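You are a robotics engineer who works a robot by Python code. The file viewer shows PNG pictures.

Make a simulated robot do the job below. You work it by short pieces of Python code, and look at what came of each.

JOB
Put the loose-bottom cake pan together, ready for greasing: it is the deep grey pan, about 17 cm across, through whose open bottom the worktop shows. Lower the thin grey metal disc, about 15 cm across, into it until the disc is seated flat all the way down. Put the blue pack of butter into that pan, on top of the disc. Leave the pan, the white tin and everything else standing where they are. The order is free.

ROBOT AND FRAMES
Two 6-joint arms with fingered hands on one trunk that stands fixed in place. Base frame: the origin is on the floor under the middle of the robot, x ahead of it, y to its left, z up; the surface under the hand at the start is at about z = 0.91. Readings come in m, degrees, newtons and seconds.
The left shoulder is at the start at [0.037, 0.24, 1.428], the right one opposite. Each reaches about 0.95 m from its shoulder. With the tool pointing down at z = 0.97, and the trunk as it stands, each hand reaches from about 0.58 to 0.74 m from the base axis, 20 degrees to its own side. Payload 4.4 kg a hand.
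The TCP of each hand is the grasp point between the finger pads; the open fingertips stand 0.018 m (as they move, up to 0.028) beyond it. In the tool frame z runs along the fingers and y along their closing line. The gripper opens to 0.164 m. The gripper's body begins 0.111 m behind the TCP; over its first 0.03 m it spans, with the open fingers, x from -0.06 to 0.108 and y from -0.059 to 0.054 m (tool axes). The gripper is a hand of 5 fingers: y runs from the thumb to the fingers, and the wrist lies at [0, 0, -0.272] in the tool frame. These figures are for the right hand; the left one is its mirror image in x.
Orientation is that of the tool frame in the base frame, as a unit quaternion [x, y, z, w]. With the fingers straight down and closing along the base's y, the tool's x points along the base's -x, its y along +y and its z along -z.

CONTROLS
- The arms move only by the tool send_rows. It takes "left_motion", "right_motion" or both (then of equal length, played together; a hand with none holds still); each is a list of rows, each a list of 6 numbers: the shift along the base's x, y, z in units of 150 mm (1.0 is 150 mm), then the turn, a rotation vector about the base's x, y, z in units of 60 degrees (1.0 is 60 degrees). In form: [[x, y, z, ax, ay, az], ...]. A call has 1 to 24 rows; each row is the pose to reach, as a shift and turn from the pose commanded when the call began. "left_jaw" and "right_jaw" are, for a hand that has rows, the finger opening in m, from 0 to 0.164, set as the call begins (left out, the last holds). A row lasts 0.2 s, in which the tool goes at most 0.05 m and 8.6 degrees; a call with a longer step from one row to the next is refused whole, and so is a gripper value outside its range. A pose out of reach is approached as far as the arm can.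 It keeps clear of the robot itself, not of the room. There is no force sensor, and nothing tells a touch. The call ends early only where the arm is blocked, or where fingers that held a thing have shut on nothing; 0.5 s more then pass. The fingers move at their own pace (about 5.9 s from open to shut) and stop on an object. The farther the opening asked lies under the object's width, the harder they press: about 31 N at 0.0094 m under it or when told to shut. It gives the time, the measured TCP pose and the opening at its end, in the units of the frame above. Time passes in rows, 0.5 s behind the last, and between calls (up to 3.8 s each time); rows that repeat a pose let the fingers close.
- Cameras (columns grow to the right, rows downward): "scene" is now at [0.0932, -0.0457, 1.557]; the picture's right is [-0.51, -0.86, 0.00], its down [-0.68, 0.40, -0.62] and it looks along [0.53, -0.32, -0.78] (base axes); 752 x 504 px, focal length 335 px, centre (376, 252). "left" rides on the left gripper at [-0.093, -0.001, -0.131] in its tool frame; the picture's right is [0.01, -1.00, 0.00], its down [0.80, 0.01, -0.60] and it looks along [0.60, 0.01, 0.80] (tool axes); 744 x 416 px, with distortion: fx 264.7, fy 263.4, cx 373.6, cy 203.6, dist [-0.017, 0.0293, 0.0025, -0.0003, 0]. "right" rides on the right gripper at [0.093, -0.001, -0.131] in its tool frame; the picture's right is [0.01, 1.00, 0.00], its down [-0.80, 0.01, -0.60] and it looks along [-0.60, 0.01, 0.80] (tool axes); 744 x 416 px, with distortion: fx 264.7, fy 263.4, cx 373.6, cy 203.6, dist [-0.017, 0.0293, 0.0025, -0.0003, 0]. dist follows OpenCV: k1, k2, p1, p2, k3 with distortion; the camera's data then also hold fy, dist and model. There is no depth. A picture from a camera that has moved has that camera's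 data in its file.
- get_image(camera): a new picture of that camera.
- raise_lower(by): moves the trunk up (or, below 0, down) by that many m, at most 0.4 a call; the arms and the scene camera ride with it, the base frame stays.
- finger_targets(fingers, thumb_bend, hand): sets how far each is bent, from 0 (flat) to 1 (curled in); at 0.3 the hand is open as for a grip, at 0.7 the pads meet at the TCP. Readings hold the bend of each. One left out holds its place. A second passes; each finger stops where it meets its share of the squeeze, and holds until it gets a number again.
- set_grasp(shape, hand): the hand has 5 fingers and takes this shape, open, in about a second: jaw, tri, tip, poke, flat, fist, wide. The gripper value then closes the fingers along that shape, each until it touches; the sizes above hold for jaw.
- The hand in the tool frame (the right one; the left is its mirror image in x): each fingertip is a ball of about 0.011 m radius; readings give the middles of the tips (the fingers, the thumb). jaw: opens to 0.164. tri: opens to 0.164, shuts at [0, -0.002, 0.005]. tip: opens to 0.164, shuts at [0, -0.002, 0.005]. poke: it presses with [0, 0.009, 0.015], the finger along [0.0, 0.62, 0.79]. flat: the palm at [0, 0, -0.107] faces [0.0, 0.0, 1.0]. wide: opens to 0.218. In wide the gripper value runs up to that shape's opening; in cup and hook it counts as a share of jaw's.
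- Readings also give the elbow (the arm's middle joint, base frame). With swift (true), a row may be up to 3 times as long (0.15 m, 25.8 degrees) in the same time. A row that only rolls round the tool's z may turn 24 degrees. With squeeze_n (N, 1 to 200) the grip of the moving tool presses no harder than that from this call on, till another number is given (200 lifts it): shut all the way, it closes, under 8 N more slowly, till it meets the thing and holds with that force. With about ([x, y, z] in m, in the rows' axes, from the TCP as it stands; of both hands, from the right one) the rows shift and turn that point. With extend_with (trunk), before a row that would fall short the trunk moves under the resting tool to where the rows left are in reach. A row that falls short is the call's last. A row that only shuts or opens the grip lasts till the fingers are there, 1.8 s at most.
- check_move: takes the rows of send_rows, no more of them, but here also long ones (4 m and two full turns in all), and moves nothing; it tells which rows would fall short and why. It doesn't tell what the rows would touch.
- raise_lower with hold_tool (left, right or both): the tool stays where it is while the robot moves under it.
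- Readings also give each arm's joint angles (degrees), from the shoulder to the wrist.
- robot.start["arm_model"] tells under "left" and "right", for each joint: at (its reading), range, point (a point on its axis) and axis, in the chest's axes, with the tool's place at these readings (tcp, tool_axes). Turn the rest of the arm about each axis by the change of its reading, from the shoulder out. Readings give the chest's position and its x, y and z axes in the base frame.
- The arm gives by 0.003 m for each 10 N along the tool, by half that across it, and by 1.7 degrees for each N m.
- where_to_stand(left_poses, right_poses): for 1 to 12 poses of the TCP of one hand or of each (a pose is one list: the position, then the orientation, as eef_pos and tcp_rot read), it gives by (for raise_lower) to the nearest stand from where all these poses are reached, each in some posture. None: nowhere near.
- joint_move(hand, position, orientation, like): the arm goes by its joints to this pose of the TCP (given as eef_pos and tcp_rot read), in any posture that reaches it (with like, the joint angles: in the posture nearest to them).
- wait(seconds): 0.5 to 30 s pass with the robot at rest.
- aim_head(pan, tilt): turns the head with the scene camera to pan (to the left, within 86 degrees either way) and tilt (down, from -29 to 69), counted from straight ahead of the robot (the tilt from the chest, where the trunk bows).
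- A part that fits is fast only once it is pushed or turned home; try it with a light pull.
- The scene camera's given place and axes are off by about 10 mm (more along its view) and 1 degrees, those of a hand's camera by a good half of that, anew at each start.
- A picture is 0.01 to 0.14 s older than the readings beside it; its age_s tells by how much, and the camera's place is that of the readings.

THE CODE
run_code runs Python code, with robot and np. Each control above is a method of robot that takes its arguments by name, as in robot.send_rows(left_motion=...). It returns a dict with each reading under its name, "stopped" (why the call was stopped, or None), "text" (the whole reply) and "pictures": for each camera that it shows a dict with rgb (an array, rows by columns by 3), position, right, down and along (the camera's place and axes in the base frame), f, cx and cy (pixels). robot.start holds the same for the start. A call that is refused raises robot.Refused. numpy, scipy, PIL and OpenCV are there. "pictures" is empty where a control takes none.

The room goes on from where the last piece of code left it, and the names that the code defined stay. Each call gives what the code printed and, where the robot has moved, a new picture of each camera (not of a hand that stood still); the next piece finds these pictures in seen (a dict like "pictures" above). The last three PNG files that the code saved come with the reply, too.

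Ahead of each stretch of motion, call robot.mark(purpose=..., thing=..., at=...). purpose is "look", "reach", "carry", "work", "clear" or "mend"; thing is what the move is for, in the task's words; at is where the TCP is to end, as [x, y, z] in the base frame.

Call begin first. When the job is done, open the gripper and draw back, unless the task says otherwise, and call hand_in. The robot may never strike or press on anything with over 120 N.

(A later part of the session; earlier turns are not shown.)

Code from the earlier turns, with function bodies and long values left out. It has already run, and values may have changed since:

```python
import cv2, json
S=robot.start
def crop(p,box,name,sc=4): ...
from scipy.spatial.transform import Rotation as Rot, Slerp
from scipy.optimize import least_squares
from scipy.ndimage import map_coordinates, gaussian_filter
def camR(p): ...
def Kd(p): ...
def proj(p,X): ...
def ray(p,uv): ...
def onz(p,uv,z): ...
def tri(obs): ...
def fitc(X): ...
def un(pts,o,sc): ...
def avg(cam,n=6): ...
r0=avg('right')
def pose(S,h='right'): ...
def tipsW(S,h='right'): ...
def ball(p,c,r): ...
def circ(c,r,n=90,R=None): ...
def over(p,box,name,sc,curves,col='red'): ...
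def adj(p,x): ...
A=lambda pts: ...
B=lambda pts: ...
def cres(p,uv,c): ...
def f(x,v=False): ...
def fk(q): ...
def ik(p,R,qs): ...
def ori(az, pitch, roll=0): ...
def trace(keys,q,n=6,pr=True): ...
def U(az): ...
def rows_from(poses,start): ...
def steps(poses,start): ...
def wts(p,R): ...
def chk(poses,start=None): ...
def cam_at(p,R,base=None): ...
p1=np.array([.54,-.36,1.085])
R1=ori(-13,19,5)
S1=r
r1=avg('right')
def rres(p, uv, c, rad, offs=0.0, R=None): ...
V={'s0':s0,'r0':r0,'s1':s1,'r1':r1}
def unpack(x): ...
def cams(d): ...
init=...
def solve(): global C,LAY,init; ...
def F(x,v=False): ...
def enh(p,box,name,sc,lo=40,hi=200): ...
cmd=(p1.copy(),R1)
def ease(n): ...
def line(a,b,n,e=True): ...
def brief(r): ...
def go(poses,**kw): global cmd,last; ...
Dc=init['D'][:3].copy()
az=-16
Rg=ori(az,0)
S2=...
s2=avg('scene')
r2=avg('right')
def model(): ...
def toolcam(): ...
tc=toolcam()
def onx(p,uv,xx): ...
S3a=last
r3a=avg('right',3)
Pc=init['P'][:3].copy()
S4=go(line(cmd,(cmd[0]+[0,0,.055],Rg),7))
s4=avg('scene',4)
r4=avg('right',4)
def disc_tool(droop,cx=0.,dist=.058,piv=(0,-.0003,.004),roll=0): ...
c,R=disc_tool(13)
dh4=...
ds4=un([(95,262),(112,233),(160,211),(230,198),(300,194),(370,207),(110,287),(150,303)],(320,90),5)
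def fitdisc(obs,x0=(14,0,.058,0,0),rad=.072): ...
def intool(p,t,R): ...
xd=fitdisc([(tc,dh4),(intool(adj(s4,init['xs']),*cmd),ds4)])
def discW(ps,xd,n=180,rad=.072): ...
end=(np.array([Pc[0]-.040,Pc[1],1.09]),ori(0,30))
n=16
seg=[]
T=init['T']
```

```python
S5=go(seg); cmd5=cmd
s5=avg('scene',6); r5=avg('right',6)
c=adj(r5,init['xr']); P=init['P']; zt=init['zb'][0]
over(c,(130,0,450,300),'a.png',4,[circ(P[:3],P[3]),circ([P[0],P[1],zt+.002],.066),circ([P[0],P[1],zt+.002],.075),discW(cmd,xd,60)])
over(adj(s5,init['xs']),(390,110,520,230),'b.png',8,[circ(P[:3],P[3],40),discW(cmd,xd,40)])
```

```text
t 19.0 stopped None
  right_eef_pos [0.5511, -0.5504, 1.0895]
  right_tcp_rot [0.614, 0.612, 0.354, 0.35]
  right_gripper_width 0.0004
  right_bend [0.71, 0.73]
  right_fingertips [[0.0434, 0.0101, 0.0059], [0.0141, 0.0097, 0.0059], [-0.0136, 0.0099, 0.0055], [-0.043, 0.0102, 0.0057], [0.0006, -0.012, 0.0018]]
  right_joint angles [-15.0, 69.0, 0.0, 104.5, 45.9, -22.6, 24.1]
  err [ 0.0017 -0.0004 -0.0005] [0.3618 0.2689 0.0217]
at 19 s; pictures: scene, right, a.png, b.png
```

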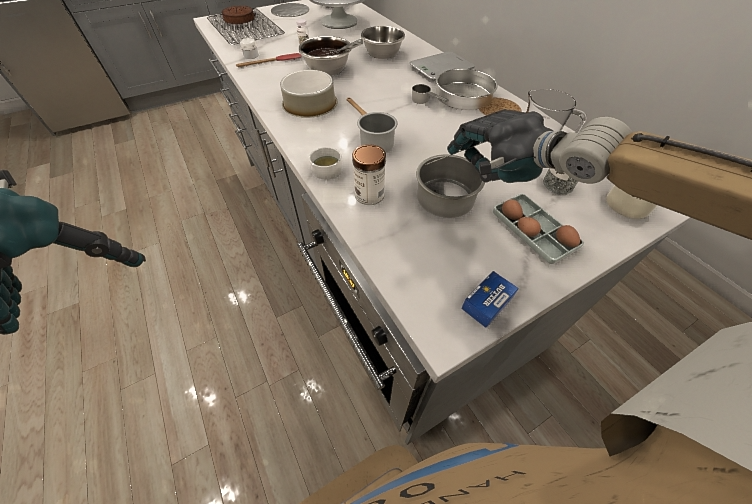

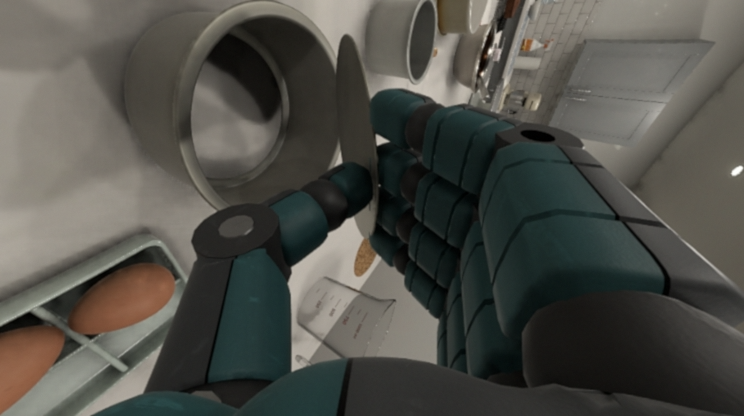

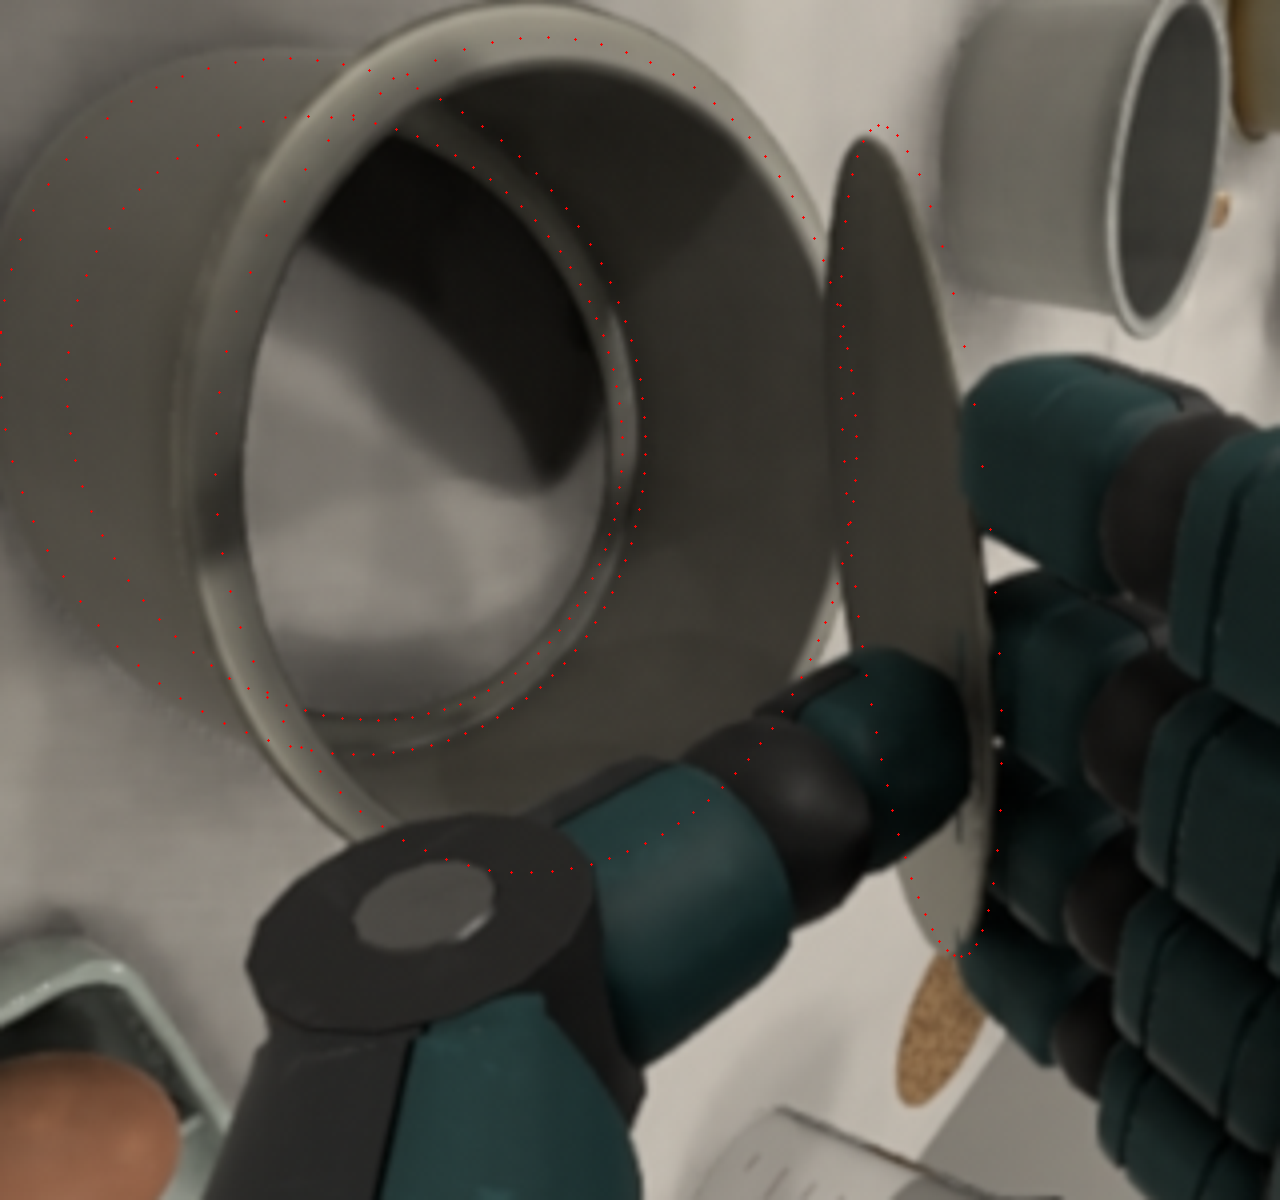

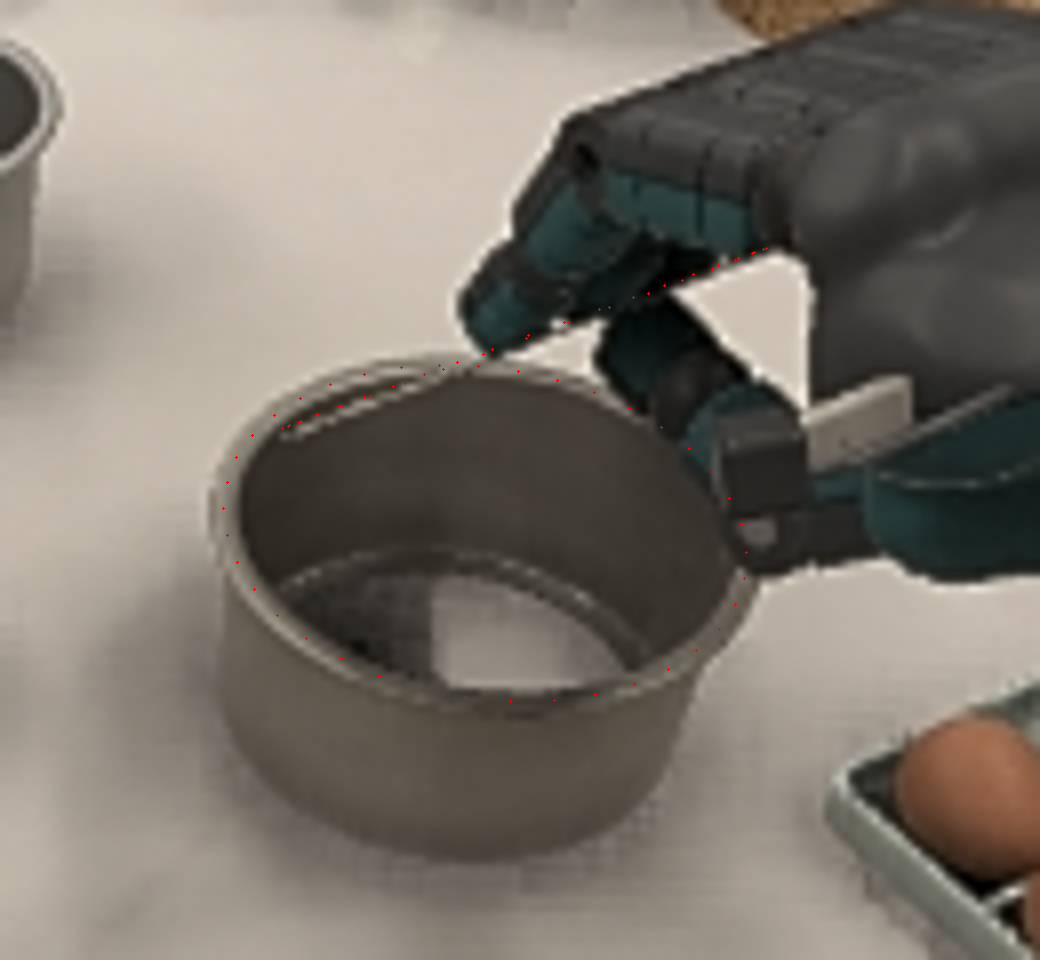

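```python
r5=avg('right',12)
def gam(p,box,name,sc,lo=10,hi=150,g=.7):
    a=(np.clip((p['rgb'].astype(float)-lo)/(hi-lo),0,1)**g*255).astype(np.uint8); crop(a,box,name,sc)
gam(r5,(110,0,350,220),'a.png',5,10,200)
gam(r5,(195,100,305,200),'b.png',11,40,140,1)
gam(r5,(290,20,440,250),'c.png',5,10,200)
```

```text
at 19 s; pictures: a.png, b.png, c.png
```

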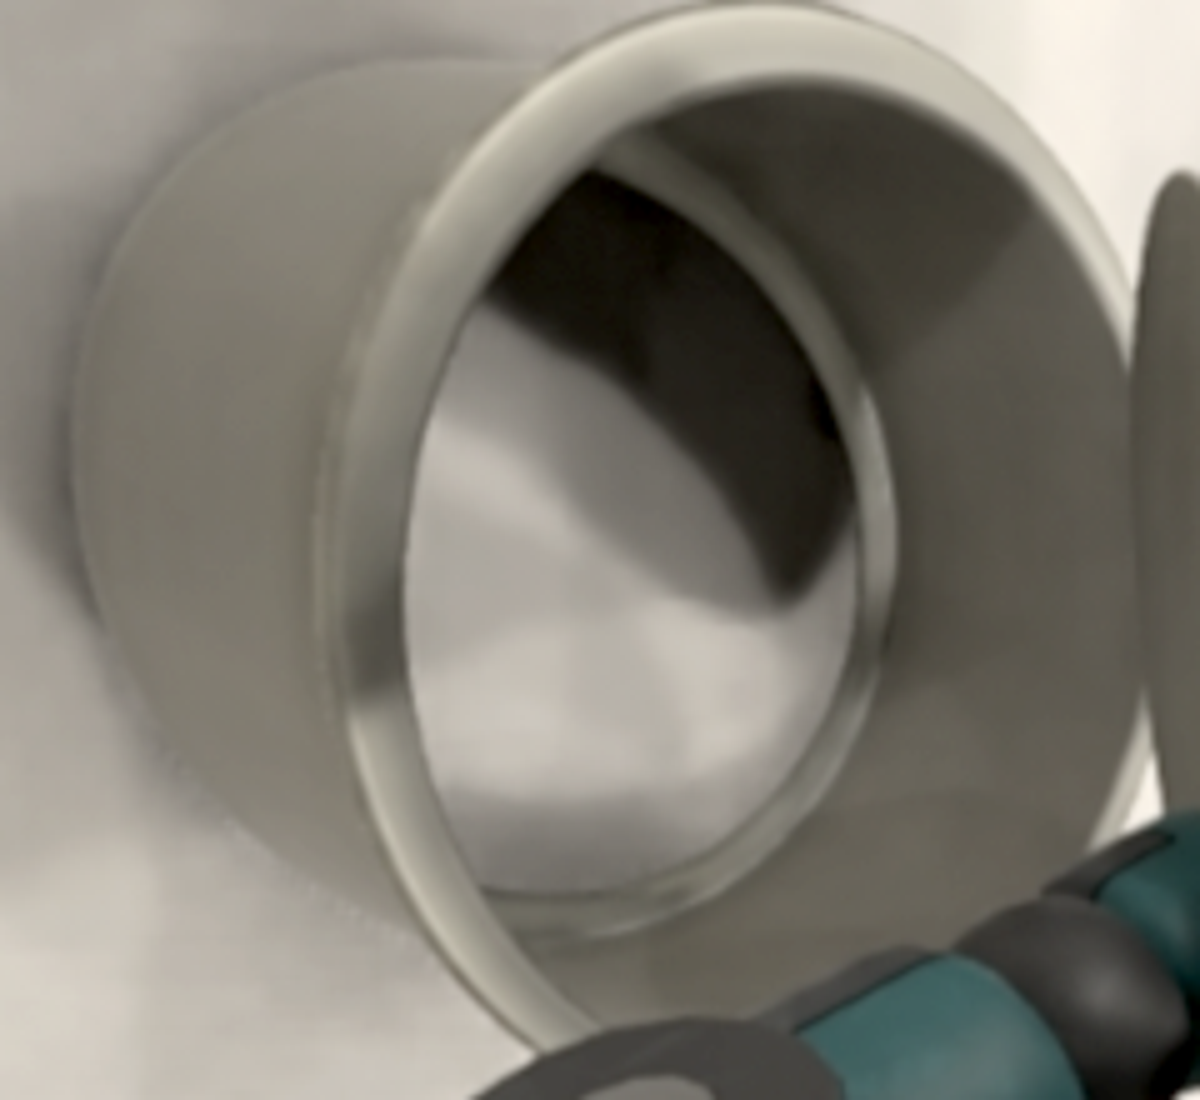

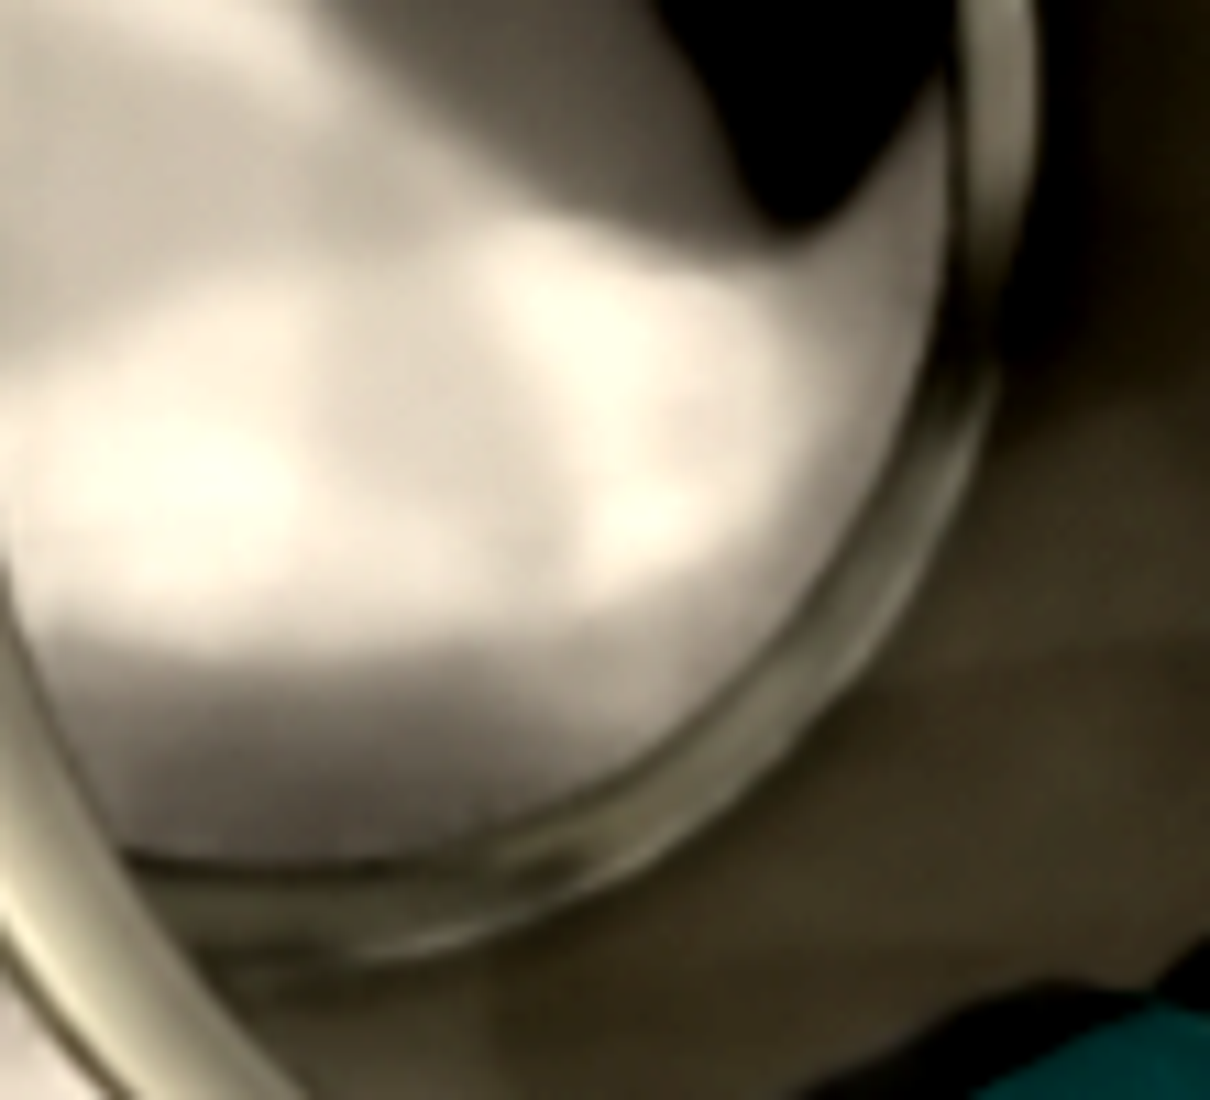

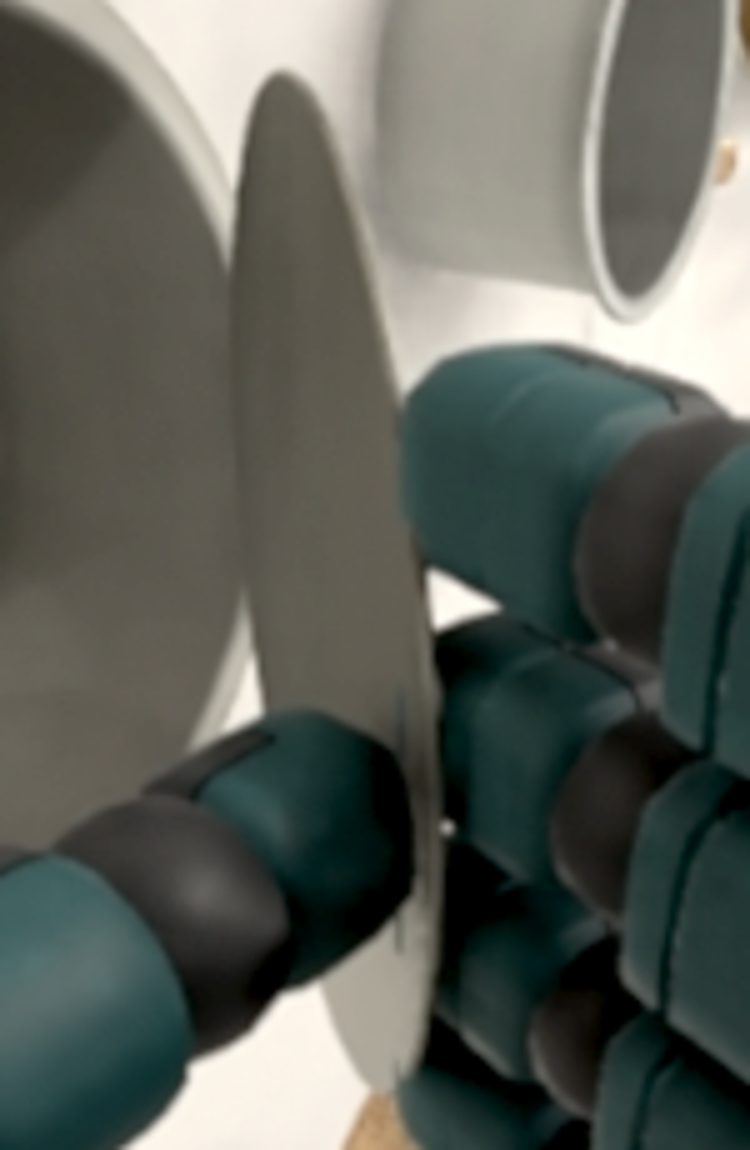

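```python
E=lambda pts:un(pts,(110,0),5)
po5=E([(540,1058),(470,985),(400,875),(352,750),(420,230),(470,155),(545,78),(640,22),(760,0),(880,20),(980,82),(1060,170),(1120,270),(1150,770)])
pi5=E([(595,1025),(530,955),(470,870),(425,740),(404,600),(414,470),(450,345),(520,240),(585,172),(700,97),(800,78),(900,100),(1000,172),(1080,278),(1120,355),(1135,725),(1095,835)])
pb5=E([(450,57),(340,72),(230,125),(140,210),(85,330),(73,450),(90,590),(170,760),(280,865)])
li5=np.r_[E([(595,172),(690,222),(780,312),(838,430),(857,550)]),un([(945,220),(905,410),(800,600),(650,745),(450,835),(290,862),(140,848)],(195,100),11)]
lo5=np.r_[E([(720,180),(810,285),(872,395),(897,510)]),un([(1038,150),(975,470),(880,650),(750,790),(600,895),(440,955)],(195,100),11)]
dh5=un([(283,69),(250,112),(234,220),(232,350),(247,600),(262,700),(323,990),(350,1060),(385,1094),(430,1020),(442,900),(439,730),(428,590),(400,370),(372,235),(340,130),(310,83)],(290,20),5)
ps2=un([(440,116),(330,124),(220,165),(130,240),(570,125),(700,168),(820,250),(895,345),(912,430),(880,525),(800,600),(680,646),(560,654),(420,634),(290,590),(190,525)],(410,145),12)
pis2=un([(440,147),(330,156),(230,195),(150,265),(130,330),(570,155),(690,198),(795,270),(855,355),(862,440),(825,520),(760,575),(670,608),(560,618),(420,603),(290,558),(200,495)],(410,145),12)
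# camera poses from the mean of commanded pose, pose reading and camera reading
nomt=np.array([.093,-.001,-.131]); nomR=Rot.from_matrix(np.mean([(pose(a)[1].inv()*Rot.from_matrix(camR(b))).as_matrix() for a,b in ((S,r0),(S1,r1),(S2,r2),(S3a,r3a),(S4,r4),(S5,r5))],0))
def best(p,SS,cm=None):
    L=[pose(SS)]+([cm] if cm is not None else []); Rc=Rot.from_matrix(camR(p))*nomR.inv()
    R=Rot.concatenate([L[0][1],Rc]).mean(); ts=[l[0] for l in L]+[p['position']-R.apply(nomt)]
    print('tcp est',np.array(ts).round(4).tolist()); t=np.mean(ts,0)
    q=dict(p); q['position']=t+R.apply(nomt); q['right'],q['down'],q['along']=(R*nomR).as_matrix().T; q['tcp']=(t,R); return q
V['r0']=best(r0,S); V['r1']=best(r1,S1,(p1,R1)); V['r5']=best(r5,S5,cmd5); V['s2']=s2
V['r2']=best(r2,S2,(Dc-U(-16)*.113,Rg))
tip_r2=un([(936,372),(908,572),(888,726),(872,858),(533,655)],(190,20),4)
tb_r2=un([(120,193),(70,222),(47,300),(50,390),(80,480),(130,540)],(190,20),4)
init['L']=np.array([.065,.074]); init['xd']=np.array([.15,0,.056,0,0.])
def ex5(d,c):
    P,(zt,rb),L,T=d['P'],d['zb'],d['L'],d['T']; p=c['r5']; x=d['xd']
    cc,R=disc_tool(x[0]*100,x[1],x[2],(0,x[3],.004),x[4]*100)
    return {'po5':rres(p,po5,P[:3],P[3],P[4])/.6,'pi5':rres(p,pi5,P[:3],P[3],-P[4])/.6,'pb5':rres(p,pb5,np.r_[P[:2],zt],rb)/.8,
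      'li':rres(p,li5,np.r_[P[:2],zt],L[0])/.4,'lo':rres(p,lo5,np.r_[P[:2],zt+.002],L[1])/.5,
      'ps2':rres(c['s2'],ps2,P[:3],P[3],P[4])/.4,'pis2':rres(c['s2'],pis2,P[:3],P[3],-P[4])/.4,
      'tr2':(proj(intool(c['r2'],*V['r2']['tcp']),np.array(S2['right_fingertips']))-tip_r2).ravel()/1.5,
      'tb2':rres(c['r2'],tb_r2,np.r_[T[:2],zt],T[2])/.7,
      'dh5':rres(intool(p,*V['r5']['tcp']),dh5,cc,d['D'][3]-.0007,.0007,R)/.4,'xdp':np.array([x[1]/.0015,(x[2]-.057)/.002,x[3]/.001,x[4]/.01])}
extra=[ex5]; solve()
for k in V: print(k,init[k])
```

```text
tcp est [[0.3731, -0.4196, 1.2613], [0.3708, -0.4209, 1.2607]]
tcp est [[0.5409, -0.3604, 1.0865], [0.54, -0.36, 1.085], [0.5393, -0.3608, 1.0855]]
tcp est [[0.5511, -0.5504, 1.0895], [0.5494, -0.55, 1.09], [0.5486, -0.5518, 1.0882]]
tcp est [[0.5892, -0.3489, 1.041], [0.59, -0.3503, 1.0403], [0.5884, -0.3494, 1.0409]]
{'ps': 0.7, 'pr': 0.8, 'zt': 0.3, 'ns0': 0.2, 'nr0': 0.9, 'ns1': 0.1, 'nr1': 0.7, 'nr5': 1.0, 'ns2': 0.1, 'nr2': 0.4, 'ms': 0.5, 'mr': 0.3, 't0': 0.5, 'tl': 0.5, 'tr': 0.5, 'tr1': 0.3, 't1': 0.2, 'ds0': 0.8, 'dr0': 1.3, 'dr1': 0.8, 'ps0': 1.0, 'pr0': 1.3, 'pr1': 1.4, 'pis0': 1.2, 'pir0': 1.2, 'pir1': 1.7, 'pbs0': 0.9, 'pbr0': 1.3, 'pbr1': 1.1, 'tbs0': 0.3, 'tbr0': 0.4, 'tbr1': 0.5, 'tt': 0.4, 'po5': 1.2, 'pi5': 1.1, 'pb5': 1.1, 'li': 0.9, 'lo': 0.6, 'ps2': 0.6, 'pis2': 0.7, 'tr2': 0.4, 'tb2': 0.6, 'dh5': 0.5, 'xdp': 0.6}
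xs [-0.0032  0.0041  0.037  -0.0114  0.0007 -0.0115] +- [0.002  0.0019 0.0016 0.0026 0.0025 0.0024]
xr [-0.0004  0.0019  0.0067 -0.0161  0.0096 -0.0033] +- [0.0007 0.0008 0.0008 0.0023 0.0017 0.0017]
D [ 0.6981 -0.3807  1.0404  0.0716] +- [0.001  0.0007 0.0007 0.0003]
P [ 0.5893 -0.5488  0.9847  0.0803  0.0035] +- [0.0007 0.0008 0.0007 0.0002 0.0001]
zb [0.9113 0.0748] +- [0.0009 0.0003]
T [ 0.6982 -0.3793  0.039   1.0159] +- [0.0013 0.0009 0.0005 0.0009]
L [0.0639 0.0738] +- [0.0003 0.0004]
xd [ 0.1432  0.      0.0575 -0.0012 -0.0012] +- [0.0014 0.0008 0.001  0.0005 0.0018]
s0 [ 0.0002  0.0001 -0.0001  0.0002  0.0004  0.0002]
r0 [ 0.0007  0.0004 -0.0013  0.0002 -0.0009 -0.0022]
s1 [-0.0001  0.0002  0.0001 -0.0003 -0.0002 -0.0001]
r1 [-0.0001 -0.0002  0.0003  0.0002 -0.0022  0.001 ]
r5 [-0.0011 -0.0006  0.0007 -0.0008  0.0029  0.0004]
s2 [-0.0001 -0.0003  0.0001 -0.     -0.0002 -0.0002]
r2 [0.0005 0.0004 0.0004 0.0001 0.0004 0.0007]
at 19 s; pictures: none, as the robot has not moved
```

```python
P=init['P']; zt=init['zb'][0]; Pc=P[:3].copy(); rd=init['D'][3]
def axd(p,uv):
    v=ray(p,uv); o=p['position']; t=((Pc[:2]-o[:2])@v[:,:2].T)/(v[:,:2]**2).sum(1); X=o+v*t[:,None]
    return np.c_[np.linalg.norm(X[:,:2]-Pc[:2],axis=1),X[:,2]]
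print(axd(C['r1'],un([(380,97),(480,108),(590,122),(230,728),(330,765),(425,797)],(225,170),6)))
tc=intool(C['r5'],*V['r5']['tcp']); tc=intool(adj(V['r5'],init['xr']),*V['r5']['tcp']); tc['rgb']=r5['rgb']
xd=fitdisc([(tc,dh5)],rad=rd)
hub=onx(tc,[(236,226)],.0155)[0]; hub[0]=0; tip=np.array([0,-.012,.002]); print(hub)
over(tc,(180,140,400,300),'a.png',5,[ball(tc,tip+(hub-tip)*u,r_) for u,r_ in ((0,.0135),(.3,.0135),(.6,.0145),(1,.0155))]+[circ(hub+[.0155,0,0],.0155,40,Rot.from_euler('y',90,degrees=True)),circ(hub-[.0155,0,0],.0155,40,Rot.from_euler('y',90,degrees=True))])
def Rw(z): return np.interp(z,[zt+.002,.985],[.0745,.077])
def evalp(ps,xd=None,tip=tip,hub=hub):
    X=discW(ps,xd,360,rd); rr=np.linalg.norm(X[:,:2]-Pc[:2],axis=1); m=X[:,2]<.988
    wall=(Rw(X[m,2])-rr[m]).min() if m.any() else 1; lo=X[X[:,2].argmin()]
    rim=circ(Pc,P[3],360); us=np.linspace(0,1,30); Cn=ps[0]+ps[1].apply(tip+np.outer(us,hub-tip)); rs=.0135+.002*us
    th=(np.linalg.norm(Cn[:,None]-rim[None],axis=2).min(1)-rs-P[4]).min()
    return np.array([wall,lo[0]-Pc[0],lo[2]-zt,th])
for pt in range(26,40,1):
    def g(x): 
        e=evalp((np.array([x[0],Pc[1],x[1]]),ori(0,pt)),xd); return [e[0],e[2]-.002]
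    s=least_squares(g,[.57,1.01],diff_step=1e-4); print(pt,pt+xd[0],s.x,evalp((np.array([s.x[0],Pc[1],s.x[1]]),ori(0,pt)),xd))
```

```text
[[0.0748 0.9038]
 [0.0756 0.9311]
 [0.076  0.9598]
 [0.074  0.9112]
 [0.0755 0.938 ]
 [0.0763 0.962 ]]
[14.4684  0.0002  0.0567 -0.0008 -0.048 ] [-0.2  0.1  0.2  0.1  0.3 -0.2 -0.2  0.1  0.   0.1  0.1 -0.2 -0.4 -0.   0.2  0.5 -0.  -0.4 -0. ]
[ 0.     -0.0537 -0.0495]
26 40.46837246261434 [0.5581 0.999 ] [-0.      0.0697  0.002  -0.0106]
27 41.46837246261434 [0.5592 1.0007] [-0.      0.0692  0.002  -0.0129]
28 42.46837246261434 [0.5603 1.0024] [-0.      0.0688  0.002  -0.0154]
29 43.46837246261434 [0.5614 1.0041] [-0.      0.0683  0.002  -0.0171]
30 44.46837246261434 [0.5625 1.0058] [-0.      0.0678  0.002  -0.0166]
31 45.46837246261434 [0.5636 1.0074] [-0.      0.0673  0.002  -0.0141]
32 46.46837246261434 [0.5648 1.009 ] [-0.      0.0668  0.002  -0.0118]
33 47.46837246261434 [0.5659 1.0106] [-0.      0.0663  0.002  -0.0094]
34 48.46837246261434 [0.5671 1.0122] [-0.      0.0657  0.002  -0.007 ]
35 49.46837246261434 [0.5682 1.0137] [-0.      0.0651  0.002  -0.0045]
36 50.46837246261434 [0.5694 1.0152] [-0.      0.0645  0.002  -0.0021]
37 51.46837246261434 [0.5706 1.0166] [-0.      0.0639  0.002   0.0004]
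38 52.46837246261434 [0.5718 1.0181] [-0.      0.0633  0.002   0.0029]
39 53.46837246261434 [0.5729 1.0195] [-0.      0.0626  0.002   0.0054]
at 19 s; pictures: a.png
```

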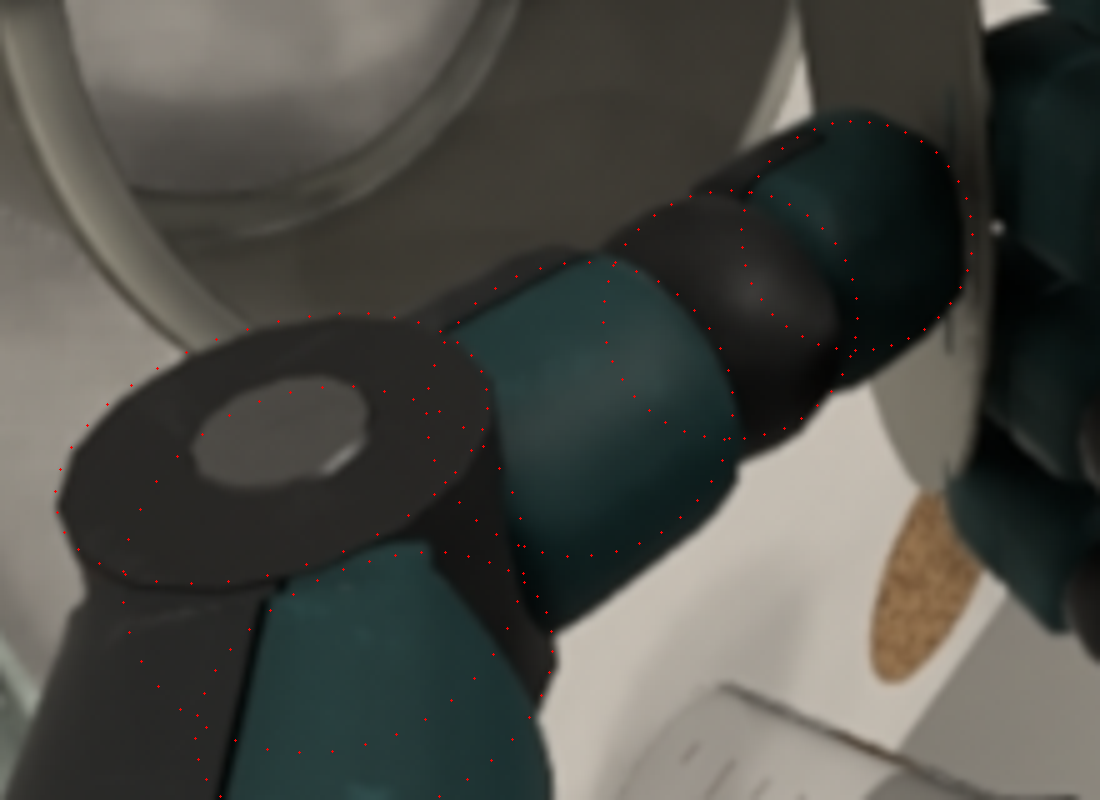

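```python
def Rw(z): return np.interp(z,[zt+.002,.985],[.0737,.0758])
def tool_from_cam(c):
    R=Rot.from_matrix(camR(c))*Rot.from_matrix(camR(tc)).inv(); return c['position']-R.apply(tc['position']),R
ta,Ra=tool_from_cam(C['r5']); dT=ta-cmd5[0]; dR=Ra*cmd5[1].inv(); print(dT,np.degrees(dR.as_rotvec()))
act=lambda ps:(ps[0]+dT,dR*ps[1])
print('disc centre rel. pan',discW(act(cmd),xd,361,rd)[:-1].mean(0)-Pc)
def place(pt,cx,z,xd):
    ps=(np.array([.55,-.55,z]),ori(0,pt)); c=discW(act(ps),xd,361,rd)[:-1].mean(0)
    return ps[0]+np.array([Pc[0]+cx-c[0],Pc[1]-c[1],0]),ps[1]
end=place(44,-.003,1.036,xd); print(end[0])
seg=line(cmd,end,11)
for i,ps in enumerate(seg):
    ps[0][1]=cmd[0][1]+(end[0][1]-cmd[0][1])*min(1,(i+1)/4); print(ps[0],evalp(act(ps),xd))
print(chk(seg,cmd))
```

```text
[ 0.0007 -0.0008 -0.0018] [0.2334 0.0689 0.0635]
disc centre rel. pan [ 0.0043 -0.0016  0.0611]
[ 0.5536 -0.5484  1.036 ]
[ 0.5496 -0.5496  1.0875] [1.     0.0545 0.0807 0.0648]
[ 0.5499 -0.5492  1.0835] [0.0211 0.0531 0.0751 0.0619]
[ 0.5503 -0.5488  1.0784] [0.0171 0.0513 0.0679 0.0581]
[ 0.5508 -0.5484  1.0726] [0.0136 0.0491 0.0597 0.0536]
[ 0.5513 -0.5484  1.0662] [0.0103 0.0467 0.051  0.0487]
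[ 0.5518 -0.5484  1.0598] [0.0078 0.0442 0.042  0.0436]
[ 0.5523 -0.5484  1.0534] [0.0058 0.0417 0.0334 0.0385]
[ 0.5527 -0.5484  1.0476] [0.0047 0.0393 0.0255 0.0339]
[ 0.5531 -0.5484  1.0425] [0.0043 0.0371 0.0188 0.0298]
[ 0.5534 -0.5484  1.0385] [0.0041 0.0355 0.0135 0.0266]
[ 0.5536 -0.5484  1.036 ] [0.0041 0.0344 0.0102 0.0246]
every row is in reach
right fingertips at the last pose, as now bent (base frame): [[0.565, -0.505, 1.039], [0.565, -0.534, 1.039], [0.565, -0.562, 1.039], [0.565, -0.591, 1.039], [0.547, -0.548, 1.026]]
at 19 s; pictures: scene
```

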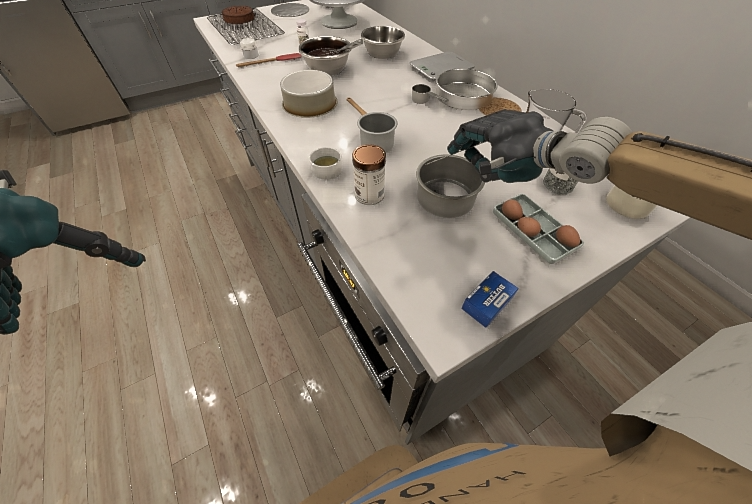

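```python
S6=go(seg); cmd6=cmd
s6=avg('scene',6); r6=avg('right',6)
def cam_of(ps,img):
    q=dict(tc); q['position']=ps[0]+ps[1].apply(tc['position'])
    for k in ('right','down','along'): q[k]=ps[1].apply(tc[k])
    q['rgb']=img['rgb']; return q
def panm(): return [circ(Pc,P[3]),circ([Pc[0],Pc[1],zt],.0639),circ([Pc[0],Pc[1],zt+.002],.0738)]
over(cam_of(act(cmd),r6),(170,0,450,280),'a.png',4,panm()+[discW(act(cmd),xd,60,rd)])
over(adj(s6,init['xs']),(390,110,520,230),'b.png',8,[circ(Pc,P[3],40),discW(act(cmd),xd,40,rd)])
```

```text
t 22.1 stopped None
  right_eef_pos [0.5548, -0.5476, 1.0363]
  right_tcp_rot [0.652, 0.65, 0.274, 0.277]
  right_gripper_width 0.0
  right_bend [0.71, 0.72]
  right_fingertips [[0.0429, 0.0088, 0.0065], [0.0139, 0.0091, 0.0068], [-0.014, 0.0093, 0.006], [-0.0427, 0.0088, 0.0062], [0.0006, -0.012, 0.0018]]
  right_joint angles [-5.5, 61.6, 0.0, 99.2, 54.0, -43.1, 9.7]
  err [0.0012 0.0008 0.0003] [-0.1605  0.1243 -0.2442]
at 22 s; pictures: scene, right, a.png, b.png
```

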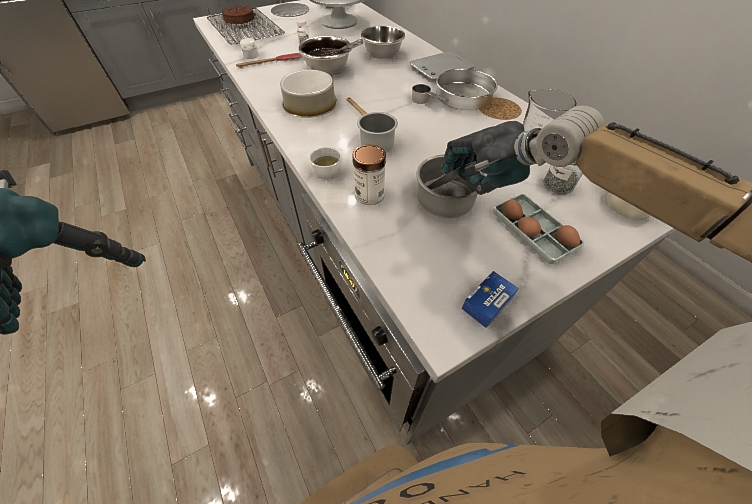

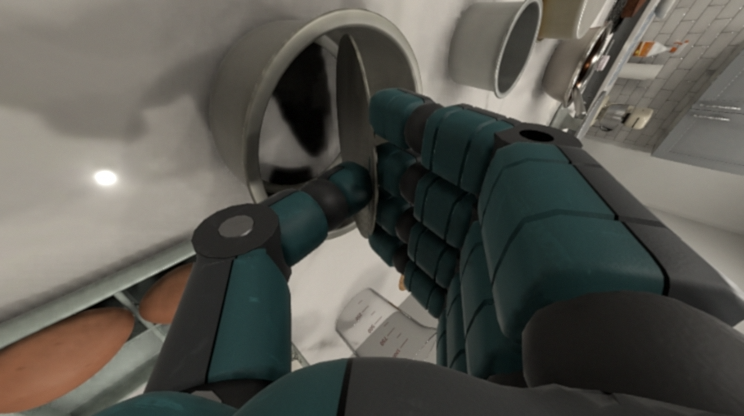

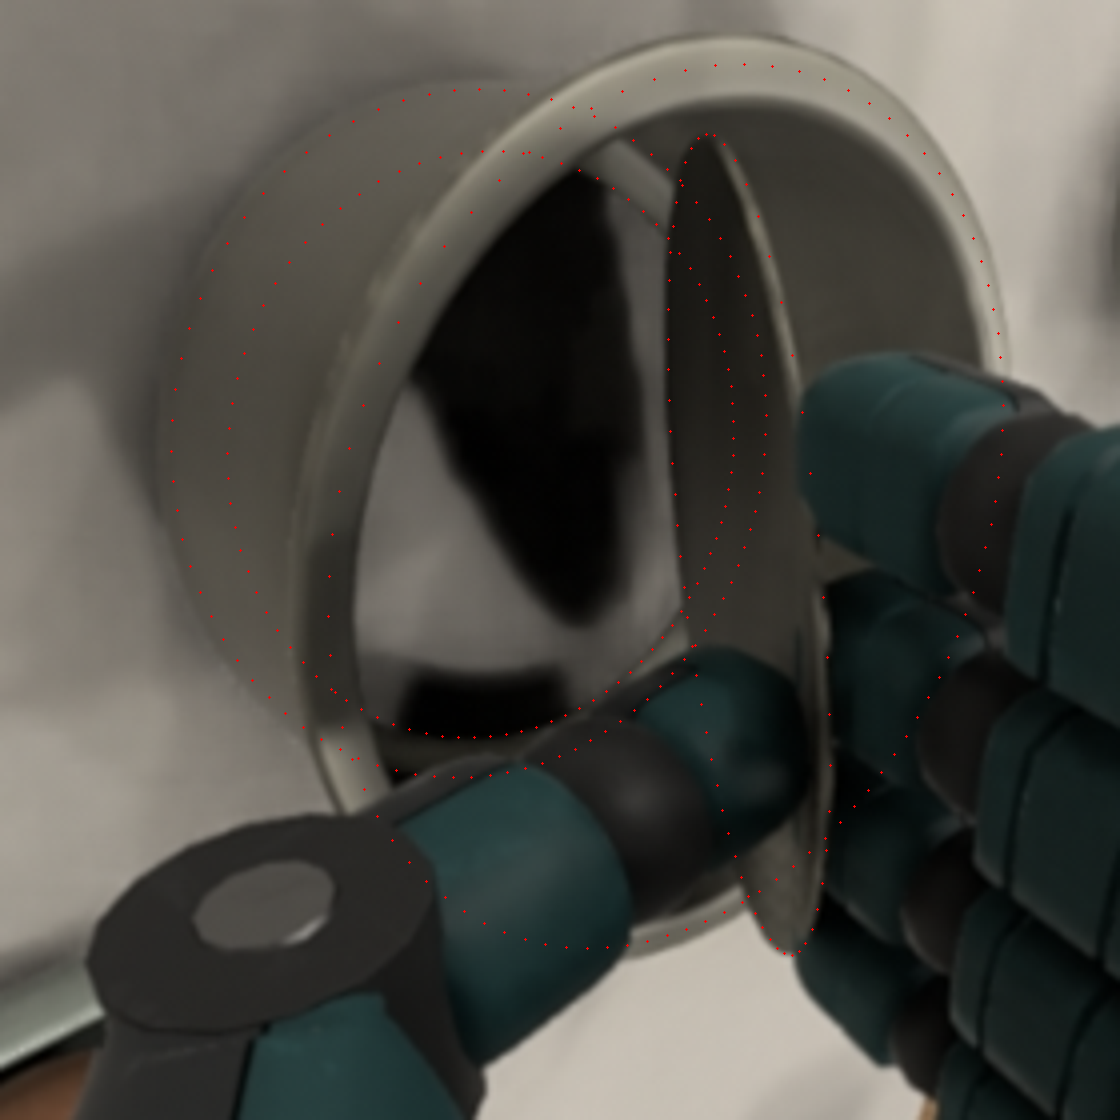

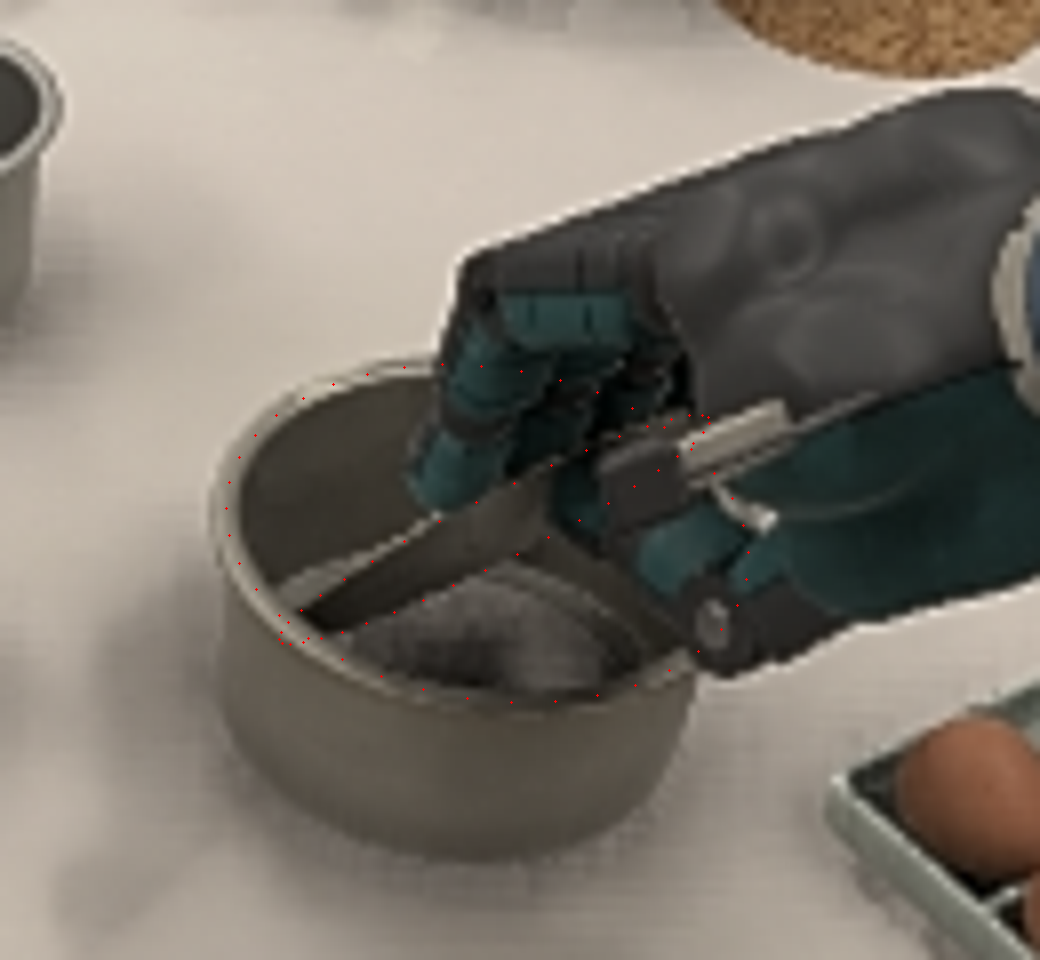

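```python
r=robot.finger_targets(fingers=0.85,thumb_bend=0.71,hand='right'); brief(r)
r7=avg('right',4)
over(cam_of(act(cmd),r7),(170,0,470,280),'a.png',3,[discW(act(cmd),xd,60,rd)])
```

```text
t 23.4 stopped None
  right_eef_pos [0.5547, -0.5476, 1.0366]
  right_tcp_rot [0.652, 0.65, 0.274, 0.277]
  right_gripper_width 0.0332
  right_bend [0.74, 0.68]
  right_fingertips [[0.0433, 0.0001, 0.001], [0.0142, 0.001, 0.0004], [-0.0136, 0.0005, 0.0005], [-0.042, -0.0002, 0.0], [0.0001, -0.0216, 0.0047]]
  right_joint angles [-5.6, 61.7, 0.0, 99.2, 54.1, -43.0, 9.7]
at 23 s; pictures: scene, right, a.png
```

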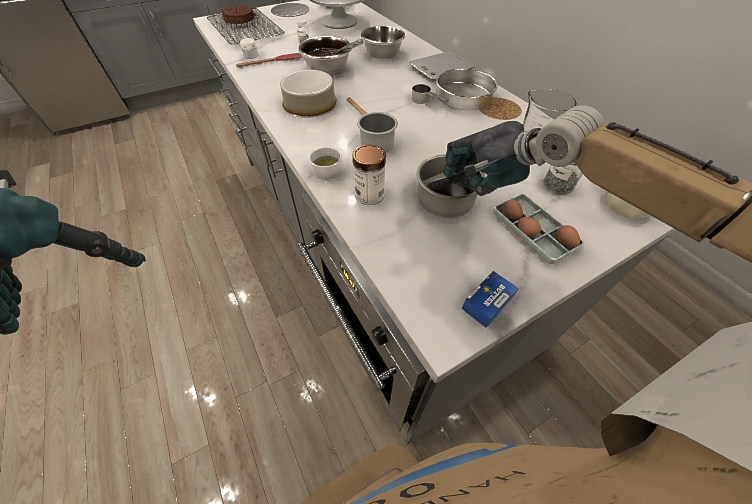

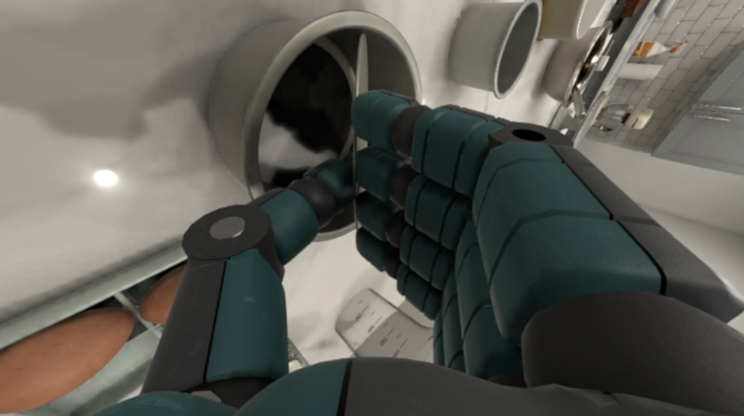

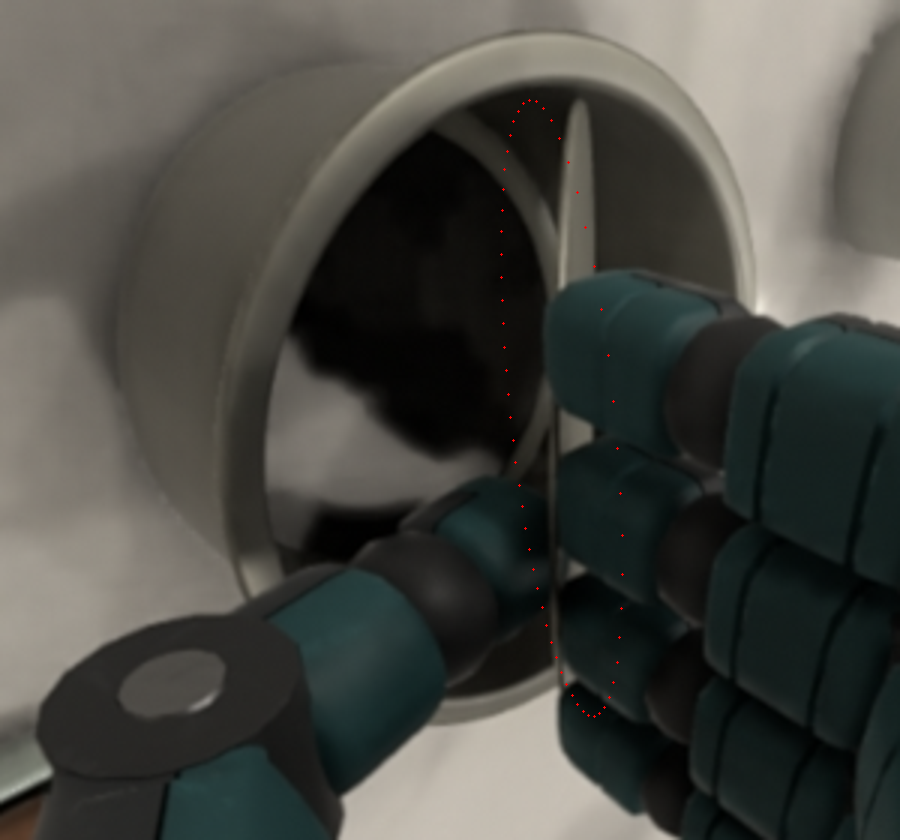

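```python
S7=r; r7=avg('right',10); s7=avg('scene',8)
def edge_pts(p,c,rad,offs,angs,pol,R=None,w=3.,thr=4):
    # subpixel silhouette points near the model circle; pol=+1: brighter outward
    g=gaussian_filter(p['rgb'].astype(float).mean(2),.6); out=[]
    for a in np.radians(angs):
        X=np.array([np.cos(a),np.sin(a),0])*rad; T=np.array([-np.sin(a),np.cos(a),0]); nz=np.array([0,0,1.])
        if R is not None: X,T,nz=R.apply(X),R.apply(T),R.apply(nz)
        X=X+c; v=X-p['position']; n=-np.cross(v,T); n*=np.sign(-v@nz)/np.linalg.norm(n)
        u=proj(p,X+n*offs)[0]; t=proj(p,X+n*offs+T*1e-4)[0]-u; m=np.array([t[1],-t[0]]); m/=np.linalg.norm(m)
        if m@(proj(p,X+n*(offs+1e-4))[0]-u)<0: m=-m
        s=np.arange(-w,w+.01,.1); I=map_coordinates(g,[u[1]+s*m[1],u[0]+s*m[0]],order=3,mode='nearest'); d=np.gradient(I,s)*pol; k=d.argmax()
        if 0<k<len(s)-1 and d[k]>thr: out.append(u+s[k]*m)
    return np.array(out)
def pan_in(p,ao,ai,al=(),free_z=True,c0=None):
    c=Pc.copy() if c0 is None else np.array(c0)
    for it in range(2):
        eo=edge_pts(p,c,P[3],P[4],ao,1); ei=edge_pts(p,c,P[3],-P[4],ai,1)
        def g(x): return np.r_[rres(p,eo,x,P[3],P[4]),rres(p,ei,x,P[3],-P[4]),(x[2]-Pc[2])/(.003 if free_z else .00001)]
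        s=least_squares(g,c,x_scale=.001,loss='soft_l1',f_scale=.5); c=s.x
    print('pan shift',c-Pc,len(eo),len(ei),np.round(np.std(s.fun),2)); return c
for nm,im in (('r5',cam_of(act(cmd5),r5)),('r6',cam_of(act(cmd),r6)),('r7',cam_of(act(cmd),r7))):
    print(nm,end=' '); pan_in(im,list(range(15,115,4))+list(range(176,190,2)),range(15,85,4))
for nm,im in (('s2',s2),('s5',s5),('s6',s6),('s7',s7)):
    q=dict(C['s2']); q['rgb']=im['rgb']; print(nm,im['position'],end=' '); pan_in(q,list(range(-20,40,4)),range(-24,50,4),free_z=False)
def shift(a,b,box):
    A_=a['rgb'][box[1]:box[3],box[0]:box[2]].mean(2).astype(np.float32); B_=b['rgb'][box[1]:box[3],box[0]:box[2]].mean(2).astype(np.float32)
    return cv2.findTransformECC(A_,B_,np.eye(2,3,dtype=np.float32),cv2.MOTION_TRANSLATION)[1][:,2]
print('hand cam: saucepan',shift(r6,r7,(445,0,545,90)),'pan',shift(r6,r7,(290,3,420,30)))
print('scene: tin',shift(s6,s7,(345,140,395,210)),'pan',shift(s6,s7,(410,196,470,222)))
gam(r7,(290,20,440,250),'a.png',5,10,200)
crop(s7,(390,110,520,230),'b.png',8)
```

```text
r5 pan shift [ 0.0282 -0.0002 -0.0277] 16 2 4.29
r6 pan shift [ 0.0209 -0.0032 -0.0001] 5 2 4.99
r7 Traceback (most recent call last):
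  File "code31", line 20, in pan_in
    s=least_squares(g,c,x_scale=.001,loss='soft_l1',f_scale=.5); c=s.x
  File "code31", line 19, in g
    def g(x): return np.r_[rres(p,eo,x,P[3],P[4]),rres(p,ei,x,P[3],-P[4]),(x[2]-Pc[2])/(.003 if free_z else .00001)]
                                                  ~~~~^^^^^^^^^^^^^^^^^^^
  File "code15", line 5, in rres
    v=ray(p,uv); o=p['position']-np.array(c)
  File "code2", line 19, in ray
    n=cv2.undistortPoints(uv.reshape(-1,1,2),K,d).reshape(-1,2)
      ~~~~~~~~~~~~~~~~~~~^^^^^^^^^^^^^^^^^^^^^^^^
cv2.error: OpenCV(4.12.0) /io/opencv/modules/calib3d/src/undistort.dispatch.cpp:347: error: (-215:Assertion failed) CV_IS_MAT(_src) && CV_IS_MAT(_dst) && (_src->rows == 1 || _src->cols == 1) && (_dst->rows == 1 || _dst->cols == 1) && _src->cols + _src->rows - 1 == _dst->rows + _dst->cols - 1 && (CV_MAT_TYPE(_src->type) == CV_32FC2 || CV_MAT_TYPE(_src->type) == CV_64FC2) && (CV_MAT_TYPE(_dst->type) == CV_32FC2 || CV_MAT_TYPE(_dst->type) == CV_64FC2) in function 'cvUndistortPointsInternal'
at 23 s; pictures: none, as the robot has not moved
```

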